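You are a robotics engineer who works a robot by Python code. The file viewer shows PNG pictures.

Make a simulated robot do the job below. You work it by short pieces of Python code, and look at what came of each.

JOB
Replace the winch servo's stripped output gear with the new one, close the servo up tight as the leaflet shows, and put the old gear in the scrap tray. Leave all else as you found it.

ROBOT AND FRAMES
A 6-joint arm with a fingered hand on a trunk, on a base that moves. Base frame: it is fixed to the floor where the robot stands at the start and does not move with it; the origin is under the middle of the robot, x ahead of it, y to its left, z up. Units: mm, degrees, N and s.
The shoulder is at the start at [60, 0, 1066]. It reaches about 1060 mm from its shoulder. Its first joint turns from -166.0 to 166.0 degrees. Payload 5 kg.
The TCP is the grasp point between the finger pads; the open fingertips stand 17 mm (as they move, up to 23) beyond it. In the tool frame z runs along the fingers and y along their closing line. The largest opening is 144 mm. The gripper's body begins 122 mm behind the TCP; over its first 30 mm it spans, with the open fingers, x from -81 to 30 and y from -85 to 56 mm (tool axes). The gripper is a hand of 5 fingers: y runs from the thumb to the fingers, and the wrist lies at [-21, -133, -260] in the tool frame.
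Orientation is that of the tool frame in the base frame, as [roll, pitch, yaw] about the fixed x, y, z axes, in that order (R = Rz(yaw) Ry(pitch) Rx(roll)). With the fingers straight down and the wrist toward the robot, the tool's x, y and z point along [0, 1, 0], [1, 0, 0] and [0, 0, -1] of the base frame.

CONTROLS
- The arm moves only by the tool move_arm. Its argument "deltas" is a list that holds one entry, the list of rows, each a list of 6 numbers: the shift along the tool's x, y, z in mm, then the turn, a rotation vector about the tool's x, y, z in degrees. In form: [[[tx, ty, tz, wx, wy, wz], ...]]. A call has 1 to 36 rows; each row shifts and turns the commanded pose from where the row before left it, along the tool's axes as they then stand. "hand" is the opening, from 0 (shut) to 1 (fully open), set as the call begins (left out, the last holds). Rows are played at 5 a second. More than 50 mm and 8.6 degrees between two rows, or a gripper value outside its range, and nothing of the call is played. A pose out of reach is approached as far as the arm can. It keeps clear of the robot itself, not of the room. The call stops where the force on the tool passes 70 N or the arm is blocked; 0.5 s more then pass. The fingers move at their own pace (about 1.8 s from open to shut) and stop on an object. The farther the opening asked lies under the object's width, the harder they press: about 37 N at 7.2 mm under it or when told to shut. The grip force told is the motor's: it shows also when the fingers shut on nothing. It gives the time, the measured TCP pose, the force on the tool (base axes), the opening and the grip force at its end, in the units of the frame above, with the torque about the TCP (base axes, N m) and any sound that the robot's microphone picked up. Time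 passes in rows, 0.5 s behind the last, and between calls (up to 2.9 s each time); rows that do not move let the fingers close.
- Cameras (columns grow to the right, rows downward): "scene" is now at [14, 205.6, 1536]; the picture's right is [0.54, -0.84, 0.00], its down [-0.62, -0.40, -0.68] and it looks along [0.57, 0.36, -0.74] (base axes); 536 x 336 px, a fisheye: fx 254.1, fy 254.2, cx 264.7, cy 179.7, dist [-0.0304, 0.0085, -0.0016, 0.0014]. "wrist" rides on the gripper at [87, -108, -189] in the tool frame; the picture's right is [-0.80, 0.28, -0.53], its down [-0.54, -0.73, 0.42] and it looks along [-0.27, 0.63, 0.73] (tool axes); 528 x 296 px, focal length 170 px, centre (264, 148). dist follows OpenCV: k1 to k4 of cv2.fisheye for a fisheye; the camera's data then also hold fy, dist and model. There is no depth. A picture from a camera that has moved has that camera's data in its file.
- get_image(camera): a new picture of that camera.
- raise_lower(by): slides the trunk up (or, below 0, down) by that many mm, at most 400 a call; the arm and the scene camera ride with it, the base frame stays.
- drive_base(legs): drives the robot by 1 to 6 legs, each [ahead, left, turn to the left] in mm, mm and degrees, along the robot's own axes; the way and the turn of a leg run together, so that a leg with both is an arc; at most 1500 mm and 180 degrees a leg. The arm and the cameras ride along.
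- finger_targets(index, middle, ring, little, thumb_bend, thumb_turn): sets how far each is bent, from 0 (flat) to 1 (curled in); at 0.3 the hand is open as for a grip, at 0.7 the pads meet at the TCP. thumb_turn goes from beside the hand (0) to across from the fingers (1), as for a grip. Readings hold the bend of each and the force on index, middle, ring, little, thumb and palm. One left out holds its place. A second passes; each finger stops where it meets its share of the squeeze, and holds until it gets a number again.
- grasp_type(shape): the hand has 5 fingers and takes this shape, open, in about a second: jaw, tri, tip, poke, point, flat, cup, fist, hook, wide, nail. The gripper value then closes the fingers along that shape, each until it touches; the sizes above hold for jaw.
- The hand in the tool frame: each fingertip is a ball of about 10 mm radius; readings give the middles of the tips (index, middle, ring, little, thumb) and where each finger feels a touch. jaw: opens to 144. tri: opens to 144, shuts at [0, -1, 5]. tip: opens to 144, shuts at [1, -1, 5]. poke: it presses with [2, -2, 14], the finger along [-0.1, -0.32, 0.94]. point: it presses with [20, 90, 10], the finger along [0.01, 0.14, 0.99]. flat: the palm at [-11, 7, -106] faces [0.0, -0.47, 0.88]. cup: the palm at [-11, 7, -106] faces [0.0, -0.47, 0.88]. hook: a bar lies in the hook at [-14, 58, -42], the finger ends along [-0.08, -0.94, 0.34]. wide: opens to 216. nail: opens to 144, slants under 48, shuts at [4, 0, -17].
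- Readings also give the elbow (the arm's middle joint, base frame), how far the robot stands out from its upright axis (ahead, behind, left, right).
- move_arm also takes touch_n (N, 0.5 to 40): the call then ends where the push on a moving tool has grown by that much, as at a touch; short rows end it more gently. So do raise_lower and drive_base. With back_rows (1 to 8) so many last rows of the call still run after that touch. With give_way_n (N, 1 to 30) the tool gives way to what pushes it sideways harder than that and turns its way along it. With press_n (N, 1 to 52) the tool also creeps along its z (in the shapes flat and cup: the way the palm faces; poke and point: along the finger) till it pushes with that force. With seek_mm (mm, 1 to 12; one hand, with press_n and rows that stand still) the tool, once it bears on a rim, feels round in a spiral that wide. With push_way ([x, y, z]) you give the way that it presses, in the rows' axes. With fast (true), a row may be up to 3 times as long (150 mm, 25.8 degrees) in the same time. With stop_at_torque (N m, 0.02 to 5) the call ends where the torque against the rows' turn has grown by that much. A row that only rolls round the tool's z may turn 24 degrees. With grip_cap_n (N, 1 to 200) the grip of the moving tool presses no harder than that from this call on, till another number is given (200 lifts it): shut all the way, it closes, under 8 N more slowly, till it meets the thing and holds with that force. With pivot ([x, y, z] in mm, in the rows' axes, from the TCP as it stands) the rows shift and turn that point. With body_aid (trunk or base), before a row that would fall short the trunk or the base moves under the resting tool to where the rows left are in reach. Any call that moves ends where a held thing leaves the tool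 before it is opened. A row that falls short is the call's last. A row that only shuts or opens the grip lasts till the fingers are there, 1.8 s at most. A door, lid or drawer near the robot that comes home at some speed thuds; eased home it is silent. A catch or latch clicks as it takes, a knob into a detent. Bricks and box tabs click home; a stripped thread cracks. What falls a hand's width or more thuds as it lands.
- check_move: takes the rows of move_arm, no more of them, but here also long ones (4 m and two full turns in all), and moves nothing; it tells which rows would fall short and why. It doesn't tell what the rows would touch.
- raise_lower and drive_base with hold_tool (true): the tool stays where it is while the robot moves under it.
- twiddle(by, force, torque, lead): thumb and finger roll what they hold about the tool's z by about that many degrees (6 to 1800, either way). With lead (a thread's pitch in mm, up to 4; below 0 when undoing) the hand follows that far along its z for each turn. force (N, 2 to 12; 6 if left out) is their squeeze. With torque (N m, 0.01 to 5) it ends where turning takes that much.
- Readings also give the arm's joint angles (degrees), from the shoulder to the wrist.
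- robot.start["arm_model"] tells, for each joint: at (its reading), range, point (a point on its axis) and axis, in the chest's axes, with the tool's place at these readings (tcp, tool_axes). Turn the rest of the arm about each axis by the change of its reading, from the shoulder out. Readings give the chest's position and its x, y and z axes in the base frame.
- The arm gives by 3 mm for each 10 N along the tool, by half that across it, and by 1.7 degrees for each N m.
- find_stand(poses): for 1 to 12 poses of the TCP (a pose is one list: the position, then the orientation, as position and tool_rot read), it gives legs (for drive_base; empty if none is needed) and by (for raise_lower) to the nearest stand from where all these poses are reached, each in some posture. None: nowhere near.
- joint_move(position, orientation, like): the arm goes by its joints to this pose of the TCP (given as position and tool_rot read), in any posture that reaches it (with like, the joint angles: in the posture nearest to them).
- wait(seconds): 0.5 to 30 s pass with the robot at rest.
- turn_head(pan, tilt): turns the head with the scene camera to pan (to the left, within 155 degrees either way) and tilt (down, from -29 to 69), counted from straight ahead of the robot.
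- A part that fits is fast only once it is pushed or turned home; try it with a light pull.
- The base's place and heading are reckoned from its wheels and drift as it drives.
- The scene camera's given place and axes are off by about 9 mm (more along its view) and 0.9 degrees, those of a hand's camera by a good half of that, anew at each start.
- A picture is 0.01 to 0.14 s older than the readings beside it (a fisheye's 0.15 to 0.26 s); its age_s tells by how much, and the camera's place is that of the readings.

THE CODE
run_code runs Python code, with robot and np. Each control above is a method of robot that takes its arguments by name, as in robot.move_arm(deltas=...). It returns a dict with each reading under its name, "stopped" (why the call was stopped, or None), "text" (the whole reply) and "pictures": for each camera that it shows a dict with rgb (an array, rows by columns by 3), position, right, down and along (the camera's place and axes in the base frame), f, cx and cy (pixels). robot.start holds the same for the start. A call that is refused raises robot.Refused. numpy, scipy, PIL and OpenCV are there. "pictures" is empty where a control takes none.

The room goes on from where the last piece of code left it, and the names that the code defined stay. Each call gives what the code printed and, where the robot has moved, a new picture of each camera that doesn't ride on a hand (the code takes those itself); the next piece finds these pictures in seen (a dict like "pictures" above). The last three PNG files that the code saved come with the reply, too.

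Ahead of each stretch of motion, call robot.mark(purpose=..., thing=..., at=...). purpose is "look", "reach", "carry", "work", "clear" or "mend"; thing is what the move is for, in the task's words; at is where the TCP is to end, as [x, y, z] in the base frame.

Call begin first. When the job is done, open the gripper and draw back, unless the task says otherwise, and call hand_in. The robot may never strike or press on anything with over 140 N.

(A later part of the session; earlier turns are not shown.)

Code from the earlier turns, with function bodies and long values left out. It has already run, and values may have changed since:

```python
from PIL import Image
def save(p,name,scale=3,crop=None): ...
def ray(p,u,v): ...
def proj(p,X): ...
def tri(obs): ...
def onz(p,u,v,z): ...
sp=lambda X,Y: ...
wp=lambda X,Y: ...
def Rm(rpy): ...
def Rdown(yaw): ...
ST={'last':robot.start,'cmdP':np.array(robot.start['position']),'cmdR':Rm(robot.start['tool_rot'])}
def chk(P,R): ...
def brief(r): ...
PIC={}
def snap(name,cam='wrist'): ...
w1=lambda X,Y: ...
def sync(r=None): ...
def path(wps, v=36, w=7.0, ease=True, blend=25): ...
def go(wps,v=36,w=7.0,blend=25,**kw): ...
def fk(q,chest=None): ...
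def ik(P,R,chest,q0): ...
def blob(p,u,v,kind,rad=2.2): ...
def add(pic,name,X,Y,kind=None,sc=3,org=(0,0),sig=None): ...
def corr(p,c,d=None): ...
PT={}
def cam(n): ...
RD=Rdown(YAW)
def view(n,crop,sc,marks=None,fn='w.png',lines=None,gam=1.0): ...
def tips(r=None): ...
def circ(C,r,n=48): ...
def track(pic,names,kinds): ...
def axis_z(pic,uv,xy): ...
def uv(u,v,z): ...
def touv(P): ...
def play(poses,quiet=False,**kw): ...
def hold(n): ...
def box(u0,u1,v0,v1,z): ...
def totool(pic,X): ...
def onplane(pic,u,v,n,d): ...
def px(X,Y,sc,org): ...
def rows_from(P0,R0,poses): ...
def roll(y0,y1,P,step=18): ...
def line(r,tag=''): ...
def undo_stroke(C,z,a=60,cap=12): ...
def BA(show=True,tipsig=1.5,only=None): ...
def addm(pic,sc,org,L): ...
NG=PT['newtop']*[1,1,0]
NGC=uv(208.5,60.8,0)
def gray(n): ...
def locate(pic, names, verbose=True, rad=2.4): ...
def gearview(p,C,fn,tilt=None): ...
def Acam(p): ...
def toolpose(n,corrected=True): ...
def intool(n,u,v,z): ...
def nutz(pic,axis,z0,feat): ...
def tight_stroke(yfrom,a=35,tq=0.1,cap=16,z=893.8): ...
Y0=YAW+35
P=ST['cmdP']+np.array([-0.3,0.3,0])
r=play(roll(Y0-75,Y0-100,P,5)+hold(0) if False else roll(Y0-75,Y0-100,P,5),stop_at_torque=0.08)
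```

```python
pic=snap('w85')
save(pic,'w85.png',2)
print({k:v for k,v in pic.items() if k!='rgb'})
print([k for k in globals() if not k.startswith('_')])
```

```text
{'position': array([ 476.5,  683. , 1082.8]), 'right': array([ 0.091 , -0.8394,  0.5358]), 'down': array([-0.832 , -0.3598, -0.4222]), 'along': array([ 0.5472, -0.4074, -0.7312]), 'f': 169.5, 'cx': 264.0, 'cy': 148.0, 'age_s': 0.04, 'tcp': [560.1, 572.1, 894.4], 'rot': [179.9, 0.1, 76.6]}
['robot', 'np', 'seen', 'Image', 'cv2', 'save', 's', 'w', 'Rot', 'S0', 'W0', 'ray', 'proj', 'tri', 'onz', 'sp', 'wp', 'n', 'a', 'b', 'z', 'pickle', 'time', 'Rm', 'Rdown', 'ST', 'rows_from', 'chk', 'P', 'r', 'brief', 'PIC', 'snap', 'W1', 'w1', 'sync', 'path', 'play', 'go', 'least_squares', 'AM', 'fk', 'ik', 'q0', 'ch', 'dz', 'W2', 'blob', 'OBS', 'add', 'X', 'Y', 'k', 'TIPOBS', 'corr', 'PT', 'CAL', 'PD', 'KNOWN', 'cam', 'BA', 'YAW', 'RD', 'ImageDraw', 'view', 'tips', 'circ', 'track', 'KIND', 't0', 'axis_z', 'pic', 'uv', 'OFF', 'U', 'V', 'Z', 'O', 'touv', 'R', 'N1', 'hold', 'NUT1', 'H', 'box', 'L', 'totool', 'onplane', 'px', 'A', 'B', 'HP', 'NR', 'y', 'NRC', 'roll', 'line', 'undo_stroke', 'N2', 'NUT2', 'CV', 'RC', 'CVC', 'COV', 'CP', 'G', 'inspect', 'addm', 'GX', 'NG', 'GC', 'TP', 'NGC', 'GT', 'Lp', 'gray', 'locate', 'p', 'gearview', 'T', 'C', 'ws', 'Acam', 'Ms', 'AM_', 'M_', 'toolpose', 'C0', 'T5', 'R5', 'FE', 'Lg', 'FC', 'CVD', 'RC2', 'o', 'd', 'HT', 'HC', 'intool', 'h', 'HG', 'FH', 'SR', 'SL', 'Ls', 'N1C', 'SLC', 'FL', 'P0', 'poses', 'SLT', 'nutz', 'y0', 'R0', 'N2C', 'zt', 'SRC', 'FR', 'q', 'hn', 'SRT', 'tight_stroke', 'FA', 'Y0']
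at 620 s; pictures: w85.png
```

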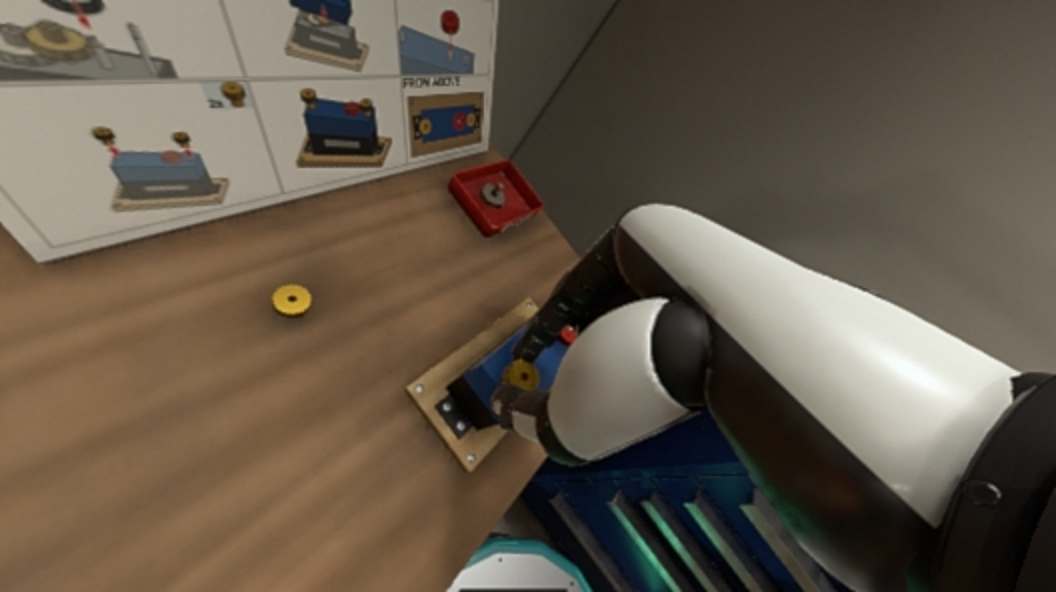

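```python
print(list(PIC.keys()))
print('NG',NG,touv(NG)); print('NGC',NGC, touv(NGC))
print({k:(np.round(v,1), np.round(touv(v),1)) for k,v in PT.items()})
im=Image.fromarray(PIC['w85']['rgb'])
im.crop((120,125,300,225)).resize((1260,700),Image.BICUBIC).save('z1.png')
Image.fromarray(robot.start['pictures']['scene']['rgb']).resize((1608,1008),Image.BICUBIC).save('z2.png')
```

```text
['w1', 's1', 'w2', 's2', 'w3', 's3', 'w0', 's0', 'w4', 's4', 'w5', 'w6', 'w7', 's7', 'w8', 's9', 'w9', 'w10', 'w11', 'w12', 'w13', 's13', 'w14', 'w15', 'w16', 'w17', 'w18', 'w19', 's19', 'w20', 'w21', 'w22', 'w23', 's23', 'w24', 'w25', 'w26', 'w27', 'w28', 'w29', 'w30', 's30', 'w31', 'w32', 's32', 'w33', 'w34', 's34', 'w35', 'w36', 's36', 'w37', 'w38', 'w39', 's39', 'w40', 'w41', 's41', 'w42', 'w43', 's43', 'w44', 'w45', 'w46', 's46', 'w47', 'w48', 'w49', 'w50', 's50', 'w51', 'w52', 's52', 'w53', 'w54', 'w55', 's55', 'w56', 'w57', 'w58', 'w59', 'w60', 'w61', 'w62', 'w63', 'w64', 'w65', 'w66', 'w67', 'w68', 'w69', 'w70', 'w71', 'w72', 'w73', 'w74', 'w75', 'w76', 'w77', 'w78', 'w79', 'w80', 'w81', 'w82', 'w83', 'w84', 'w85']
NG [761.90320905 486.45732385   0.        ] [209.7  61.5   0. ]
NGC [760.49761274 486.63717292   0.        ] [208.5  60.8   0. ]
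{'big': (array([371. , 830.5, 794.1]), array([-310.6,   82.9,  794.1])), 'bsBL': (array([564. , 615.5, 789.2]), array([-25.3,  37.3, 789.2])), 'bsFL': (array([517.4, 557.1, 790. ]), array([-24.7, -37.4, 790. ])), 'bsFR': (array([642.1, 458. , 790.3]), array([134.5, -36. , 790.3])), 'chip': (array([495.8, 870.2, 792.5]), array([-238.6,  192.4,  792.5])), 'disc': (array([314.7, 741.1, 811.5]), array([-298.1,  -22. ,  811.5])), 'fl1': (array([553. , 589.3, 794.7]), array([-17.3,  10. , 794.7])), 'fl2': (array([540.4, 573.3, 795.1]), array([-17.1, -10.3, 795.1])), 'horn': (array([621.3, 522.1, 880.6]), array([ 78. ,   0.8, 880.6])), 'leafBL': (array([582.6, 856.9, 787.4]), array([-162.8,  236.6,  787.4])), 'newtop': (array([761.9, 486.5, 806. ]), array([209.7,  61.5, 806. ])), 'nutL': (array([559.9, 570.7, 893.3]), array([ -0.3,  -0.1, 893.3])), 'nutR': (array([644.8, 502.6, 893.5]), array([108.5,   0.4, 893.5])), 'sc1': (array([383.1, 703.1, 800.2]), array([-221. ,   -8.5,  800.2])), 'sc2': (array([292. , 743.8, 799.3]), array([-317.4,  -34.2,  799.3])), 'spare': (array([605.7, 729.8, 795.9]), array([-64.8, 152.4, 795.9])), 'cBL': (array([571.3, 596.1, 866.8]), array([ -7.4,  26.8, 866.8])), 'cFL': (array([539.1, 557. , 867.7]), array([ -7.8, -23.8, 867.7])), 'nut1': (array([518.1, 701. , 803.3]), array([-114.8,   74.9,  803.3])), 'studL': (array([560.1, 571.1, 879.4]), array([ -0.4,   0.3, 879.4])), 'bsBR': (array([688.1, 515.5, 791.1]), array([134.1,  37.7, 791.1])), 'fl3': (array([665.5, 499.7, 794.7]), array([126.4,  11.2, 794.7])), 'fl4': (array([653.3, 484.1, 793.8]), array([126.8,  -8.7, 793.8])), 'hL': (array([629. , 671.2, 811.1]), array([ -9.8, 121.5, 811.1])), 'hR': (array([713.8, 602.9, 813.4]), array([ 99. , 121.8, 813.4])), 'hS': (array([689.7, 622.2, 813.3]),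 array([ 68.2, 121.6, 813.3])), 'hornT': (array([462. , 628.9, 789.4]), array([-113. ,  -16.5,  789.4])), 'nut2': (array([685.7, 428.1, 804.3]), array([187.2, -31.8, 804.3])), 'pinB': (array([604. , 535.6, 862.5]), array([ 56. ,   0.3, 862.5])), 'pinW': (array([586.4, 549.9, 855. ]), array([ 33.4,   0.4, 855. ])), 'studR': (array([644.9, 503.2, 879.8]), array([108.3,   0.9, 879.8]))}
at 620 s; pictures: z1.png, z2.png
```

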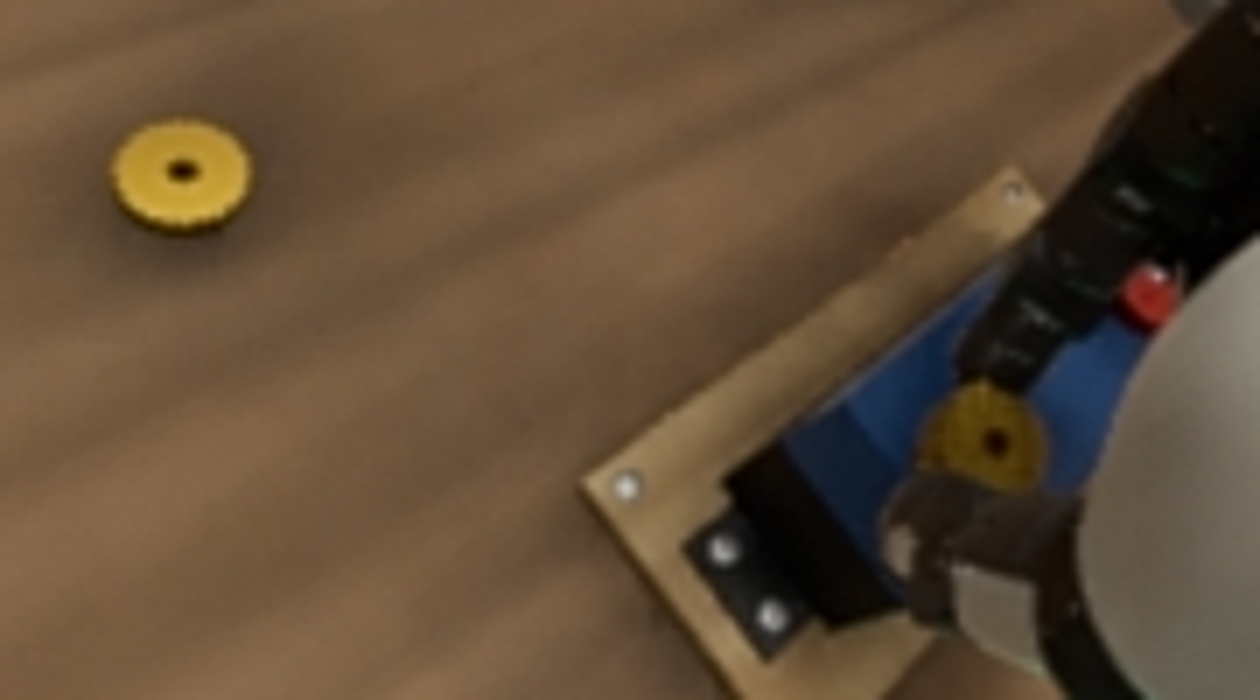

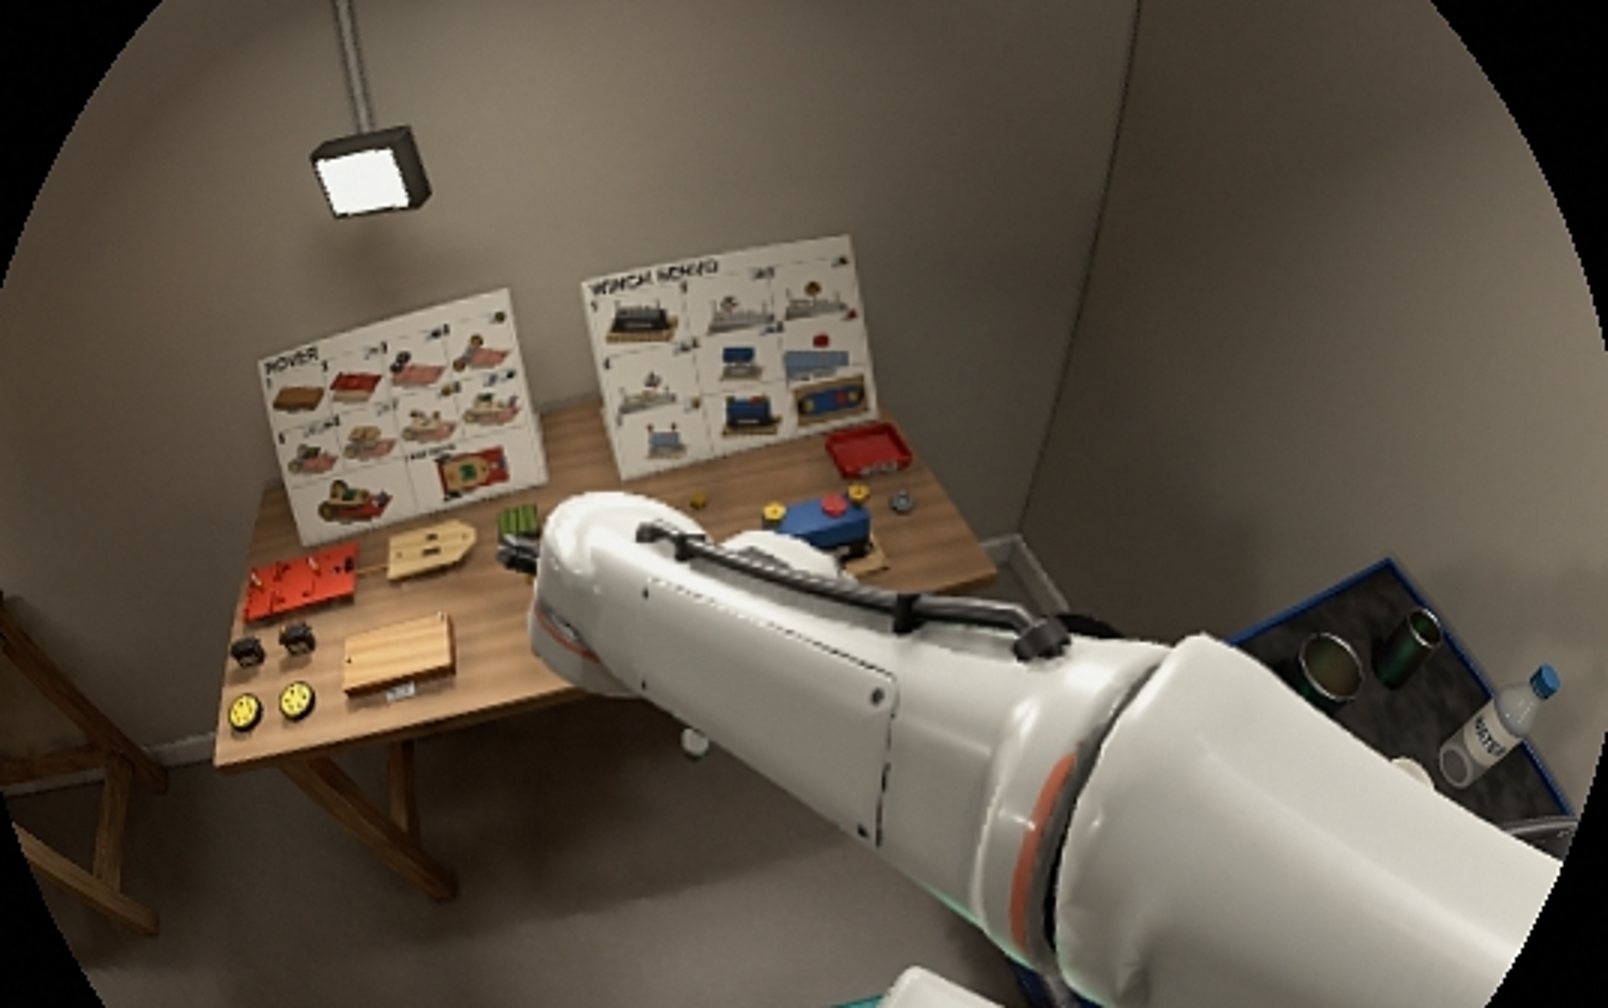

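```python
P=ST['cmdP']+np.array([-0.2,0.2,0])
r=play(hold(1)+roll(Y0-100,Y0-125,P,5),hand=0,grip_cap_n=22,stop_at_torque=0.12)
print(r['text'])
```

```text
{'stopped': 'stopped in row 5: the torque grew by the amount asked; the commanded pose is now the measured one', 'time_s': 622.0, 'position': [563.1, 575.6, 894.2], 'tool_rot': [180.0, -0.2, 63.7], 'wrist_force': [2.7, 3.3, 1.1], 'moment': [0.04, -0.02, 0.11], 'finger_gap': 19.7, 'grip_force': 22.0, 'finger forces': [21.5, 0.1, 0.1, 0.0, 19.1, 0.0]}
   ['touch: [[-2.8, 10.4, 5.9], -, -, -, [-1.1, -13.1, 4.2]]', "joints allow a turn about the tool's z of: [60.0, -180.0]", 'stopped in row 5: the torque grew by the amount asked; the commanded pose is now the measured one']
   cmd [563.1 575.6 894.2] tips [1.3, 15.7, 5.0] [-0.8, -20.4, 3.8]
time_s: 622.0
position: [563.1, 575.6, 894.2]
tool_rot: [180.0, -0.2, 63.7]
wrist_force: [2.7, 3.3, 1.1]
moment: [0.04, -0.02, 0.11]
finger_gap: 19.7
grip_force: 22.0
shape: tip
bend: [0.66, 1.0, 1.0, 1.0, 0.64, 1.0]
finger forces: [21.5, 0.1, 0.1, 0.0, 19.1, 0.0]
fingertips: [[1.3, 15.7, 5.0], [-12.9, -3.8, -84.6], [-35.8, -6.3, -93.5], [-52.4, -7.3, -100.8], [-0.8, -20.4, 3.8]]
touch: [[-2.8, 10.4, 5.9], -, -, -, [-1.1, -13.1, 4.2]]
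joint angles: [-59.8, 9.3, 0.0, 90.9, -66.3, 95.1, 64.8]
elbow: [230.5, 258.5, 1191.3]
joints allow a turn about the tool's z of: [60.0, -180.0]
trunk travel left (down, up): [-256.0, 334.0]
robot x, y, heading: [116.2, 174.7, -0.1]
stands out: [505.0, 319.0, 553.0, 319.0]
chest position: [119.5, 175.4, 848.0]
chest axes: [[1.0, 0.0023, -0.0006], [-0.0023, 1.0, -0.0018], [0.0006, 0.0018, 1.0]]
head pan, tilt: [32.8, 47.5]
stopped in row 5: the torque grew by the amount asked; the commanded pose is now the measured one
at 622 s; pictures: scene
```

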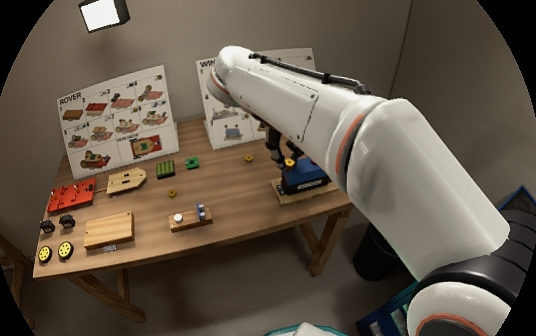

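```python
END=uv(0,-70,990)
robot.mark(purpose='clear', thing='left thumb nut', at=[float(x) for x in END])
r=play(hold(2),hand=0.32,quiet=True); line(r); print(r['finger forces'], r['finger_gap'])
```

```text
None 624.0 [ -0.5   3.7 894.4] [-180.0, -0.1, 63.5] F [-0.2, -1.0, -0.2] M [-0.01, -0.01, 0.04] gap 49.4 []
[0.0, 0.0, 0.0, 0.1, 0.0, 0.0] 49.4
at 624 s; pictures: scene
```

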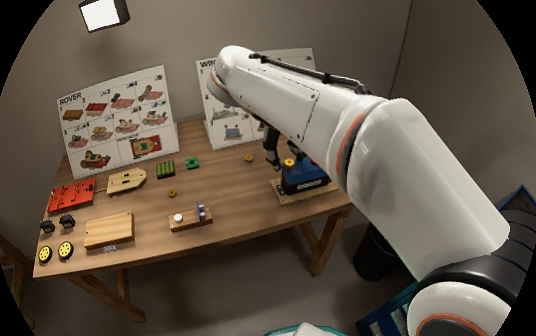

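```python
P1=ST['cmdP'].copy(); P1[2]=935
r=go([(P1,ST['cmdR']),(END,RD)],quiet=True); line(r)
pic=snap('w86'); save(pic,'w86.png',2)
im=Image.fromarray(pic['rgb'])
print(proj(pic,PT['nutL']),proj(pic,PT['nutR']),proj(pic,PT['horn']))
```

```text
None 627.7 [ -0.8 -71.6 991.9] [179.9, -0.2, 141.1] F [-0.2, 0.2, 0.2] M [-0.01, 0.01, 0.01] gap 49.4 []
[[248.11903735 167.41366163]] [[288.93014356 192.48956542]] [[274.75314804 187.18776531]]
at 628 s; pictures: scene, w86.png
```

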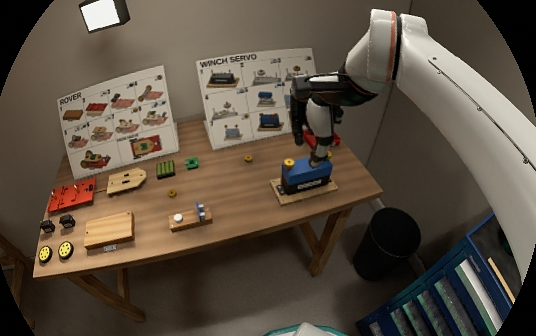

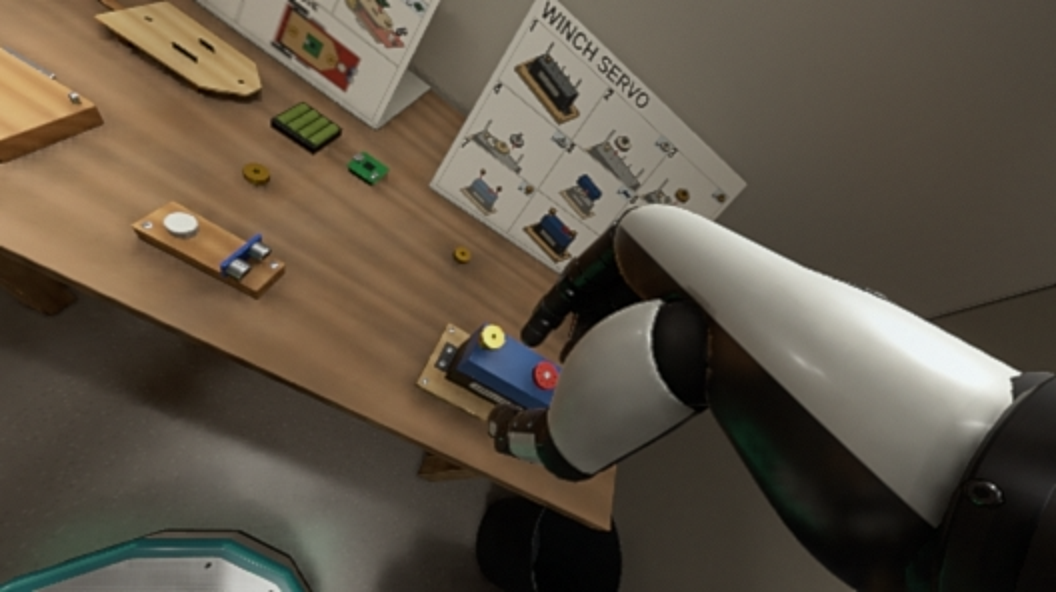

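```python
END=uv(120,-160,1000)
robot.mark(purpose='clear', thing='winch servo', at=[float(x) for x in END])
r=go([(END,RD)],hand=1,quiet=True); line(r)
pic=snap('w87'); s=snap('s87','scene')
save(pic,'w87.png',2)
a=proj(pic,PT['horn'])[0]
Image.fromarray(pic['rgb']).crop((int(a[0]-70),int(a[1]-50),int(a[0]+70),int(a[1]+50))).resize((1120,800),Image.BICUBIC).save('z1.png')
Image.fromarray(s['rgb']).crop((240,110,380,215)).resize((1120,840),Image.BICUBIC).save('z2.png')
```

```text
None 629.5 [ 120.3 -161.7 1000.6] [-180.0, 0.0, 141.2] F [0.4, -0.1, 0.2] M [0.01, -0.01, 0.03] gap 136.3 []
at 629 s; pictures: scene, w87.png, z1.png, z2.png
```

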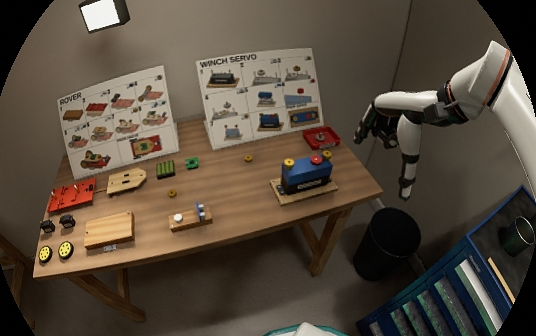

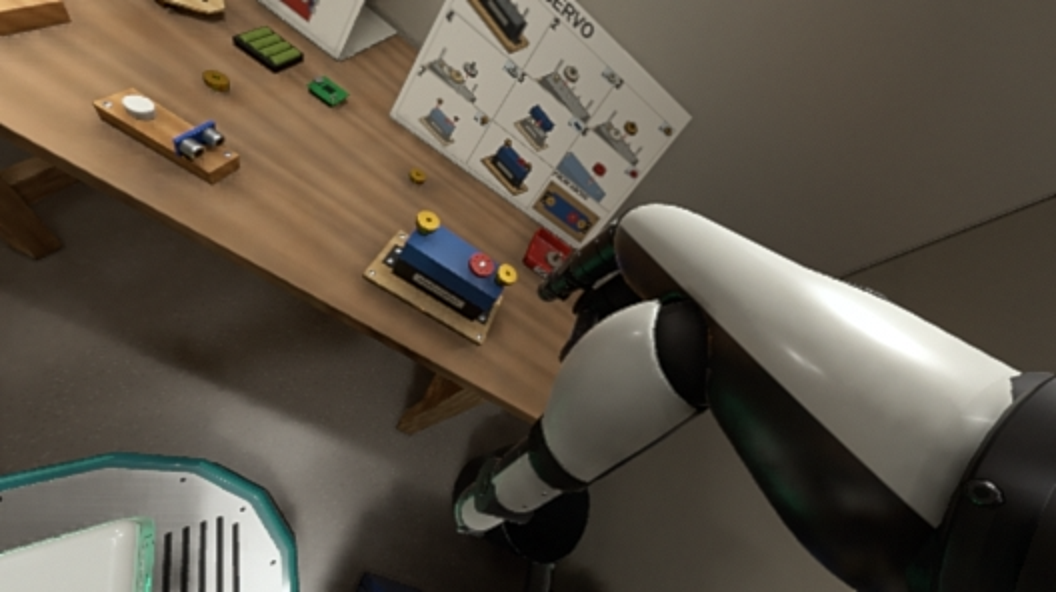

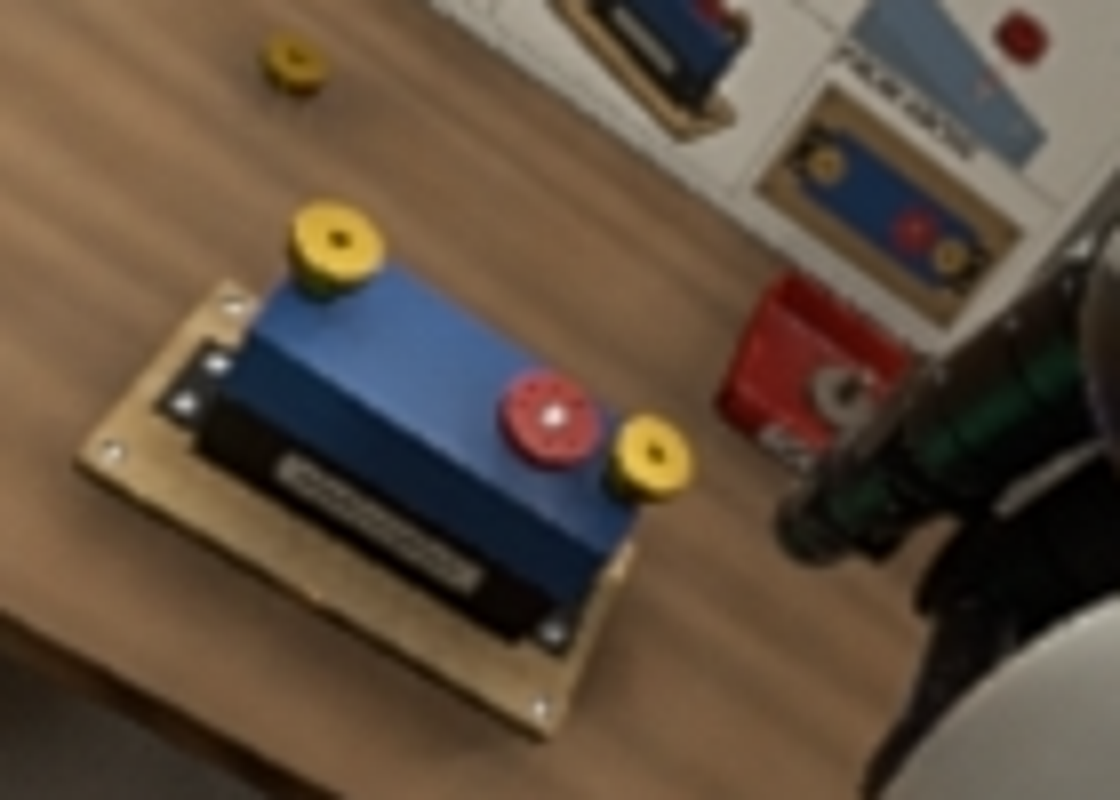

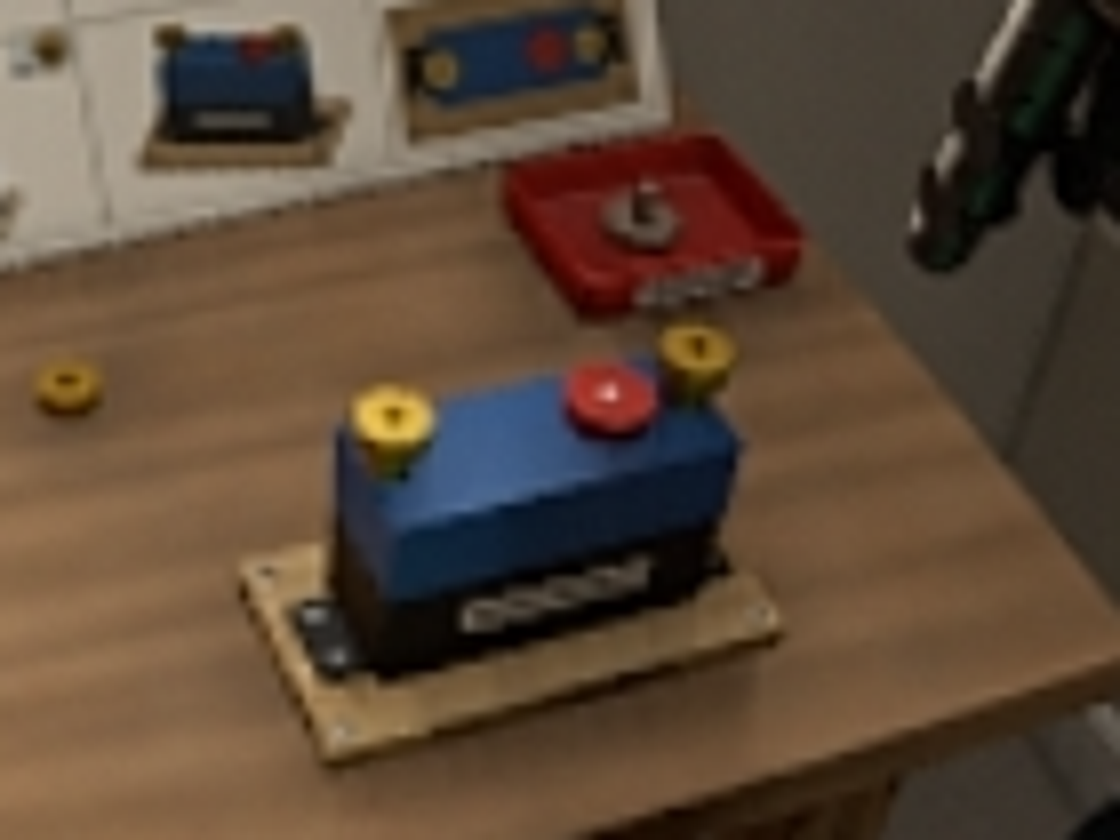

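Request:
hand_in()

```text
Handed in.
```

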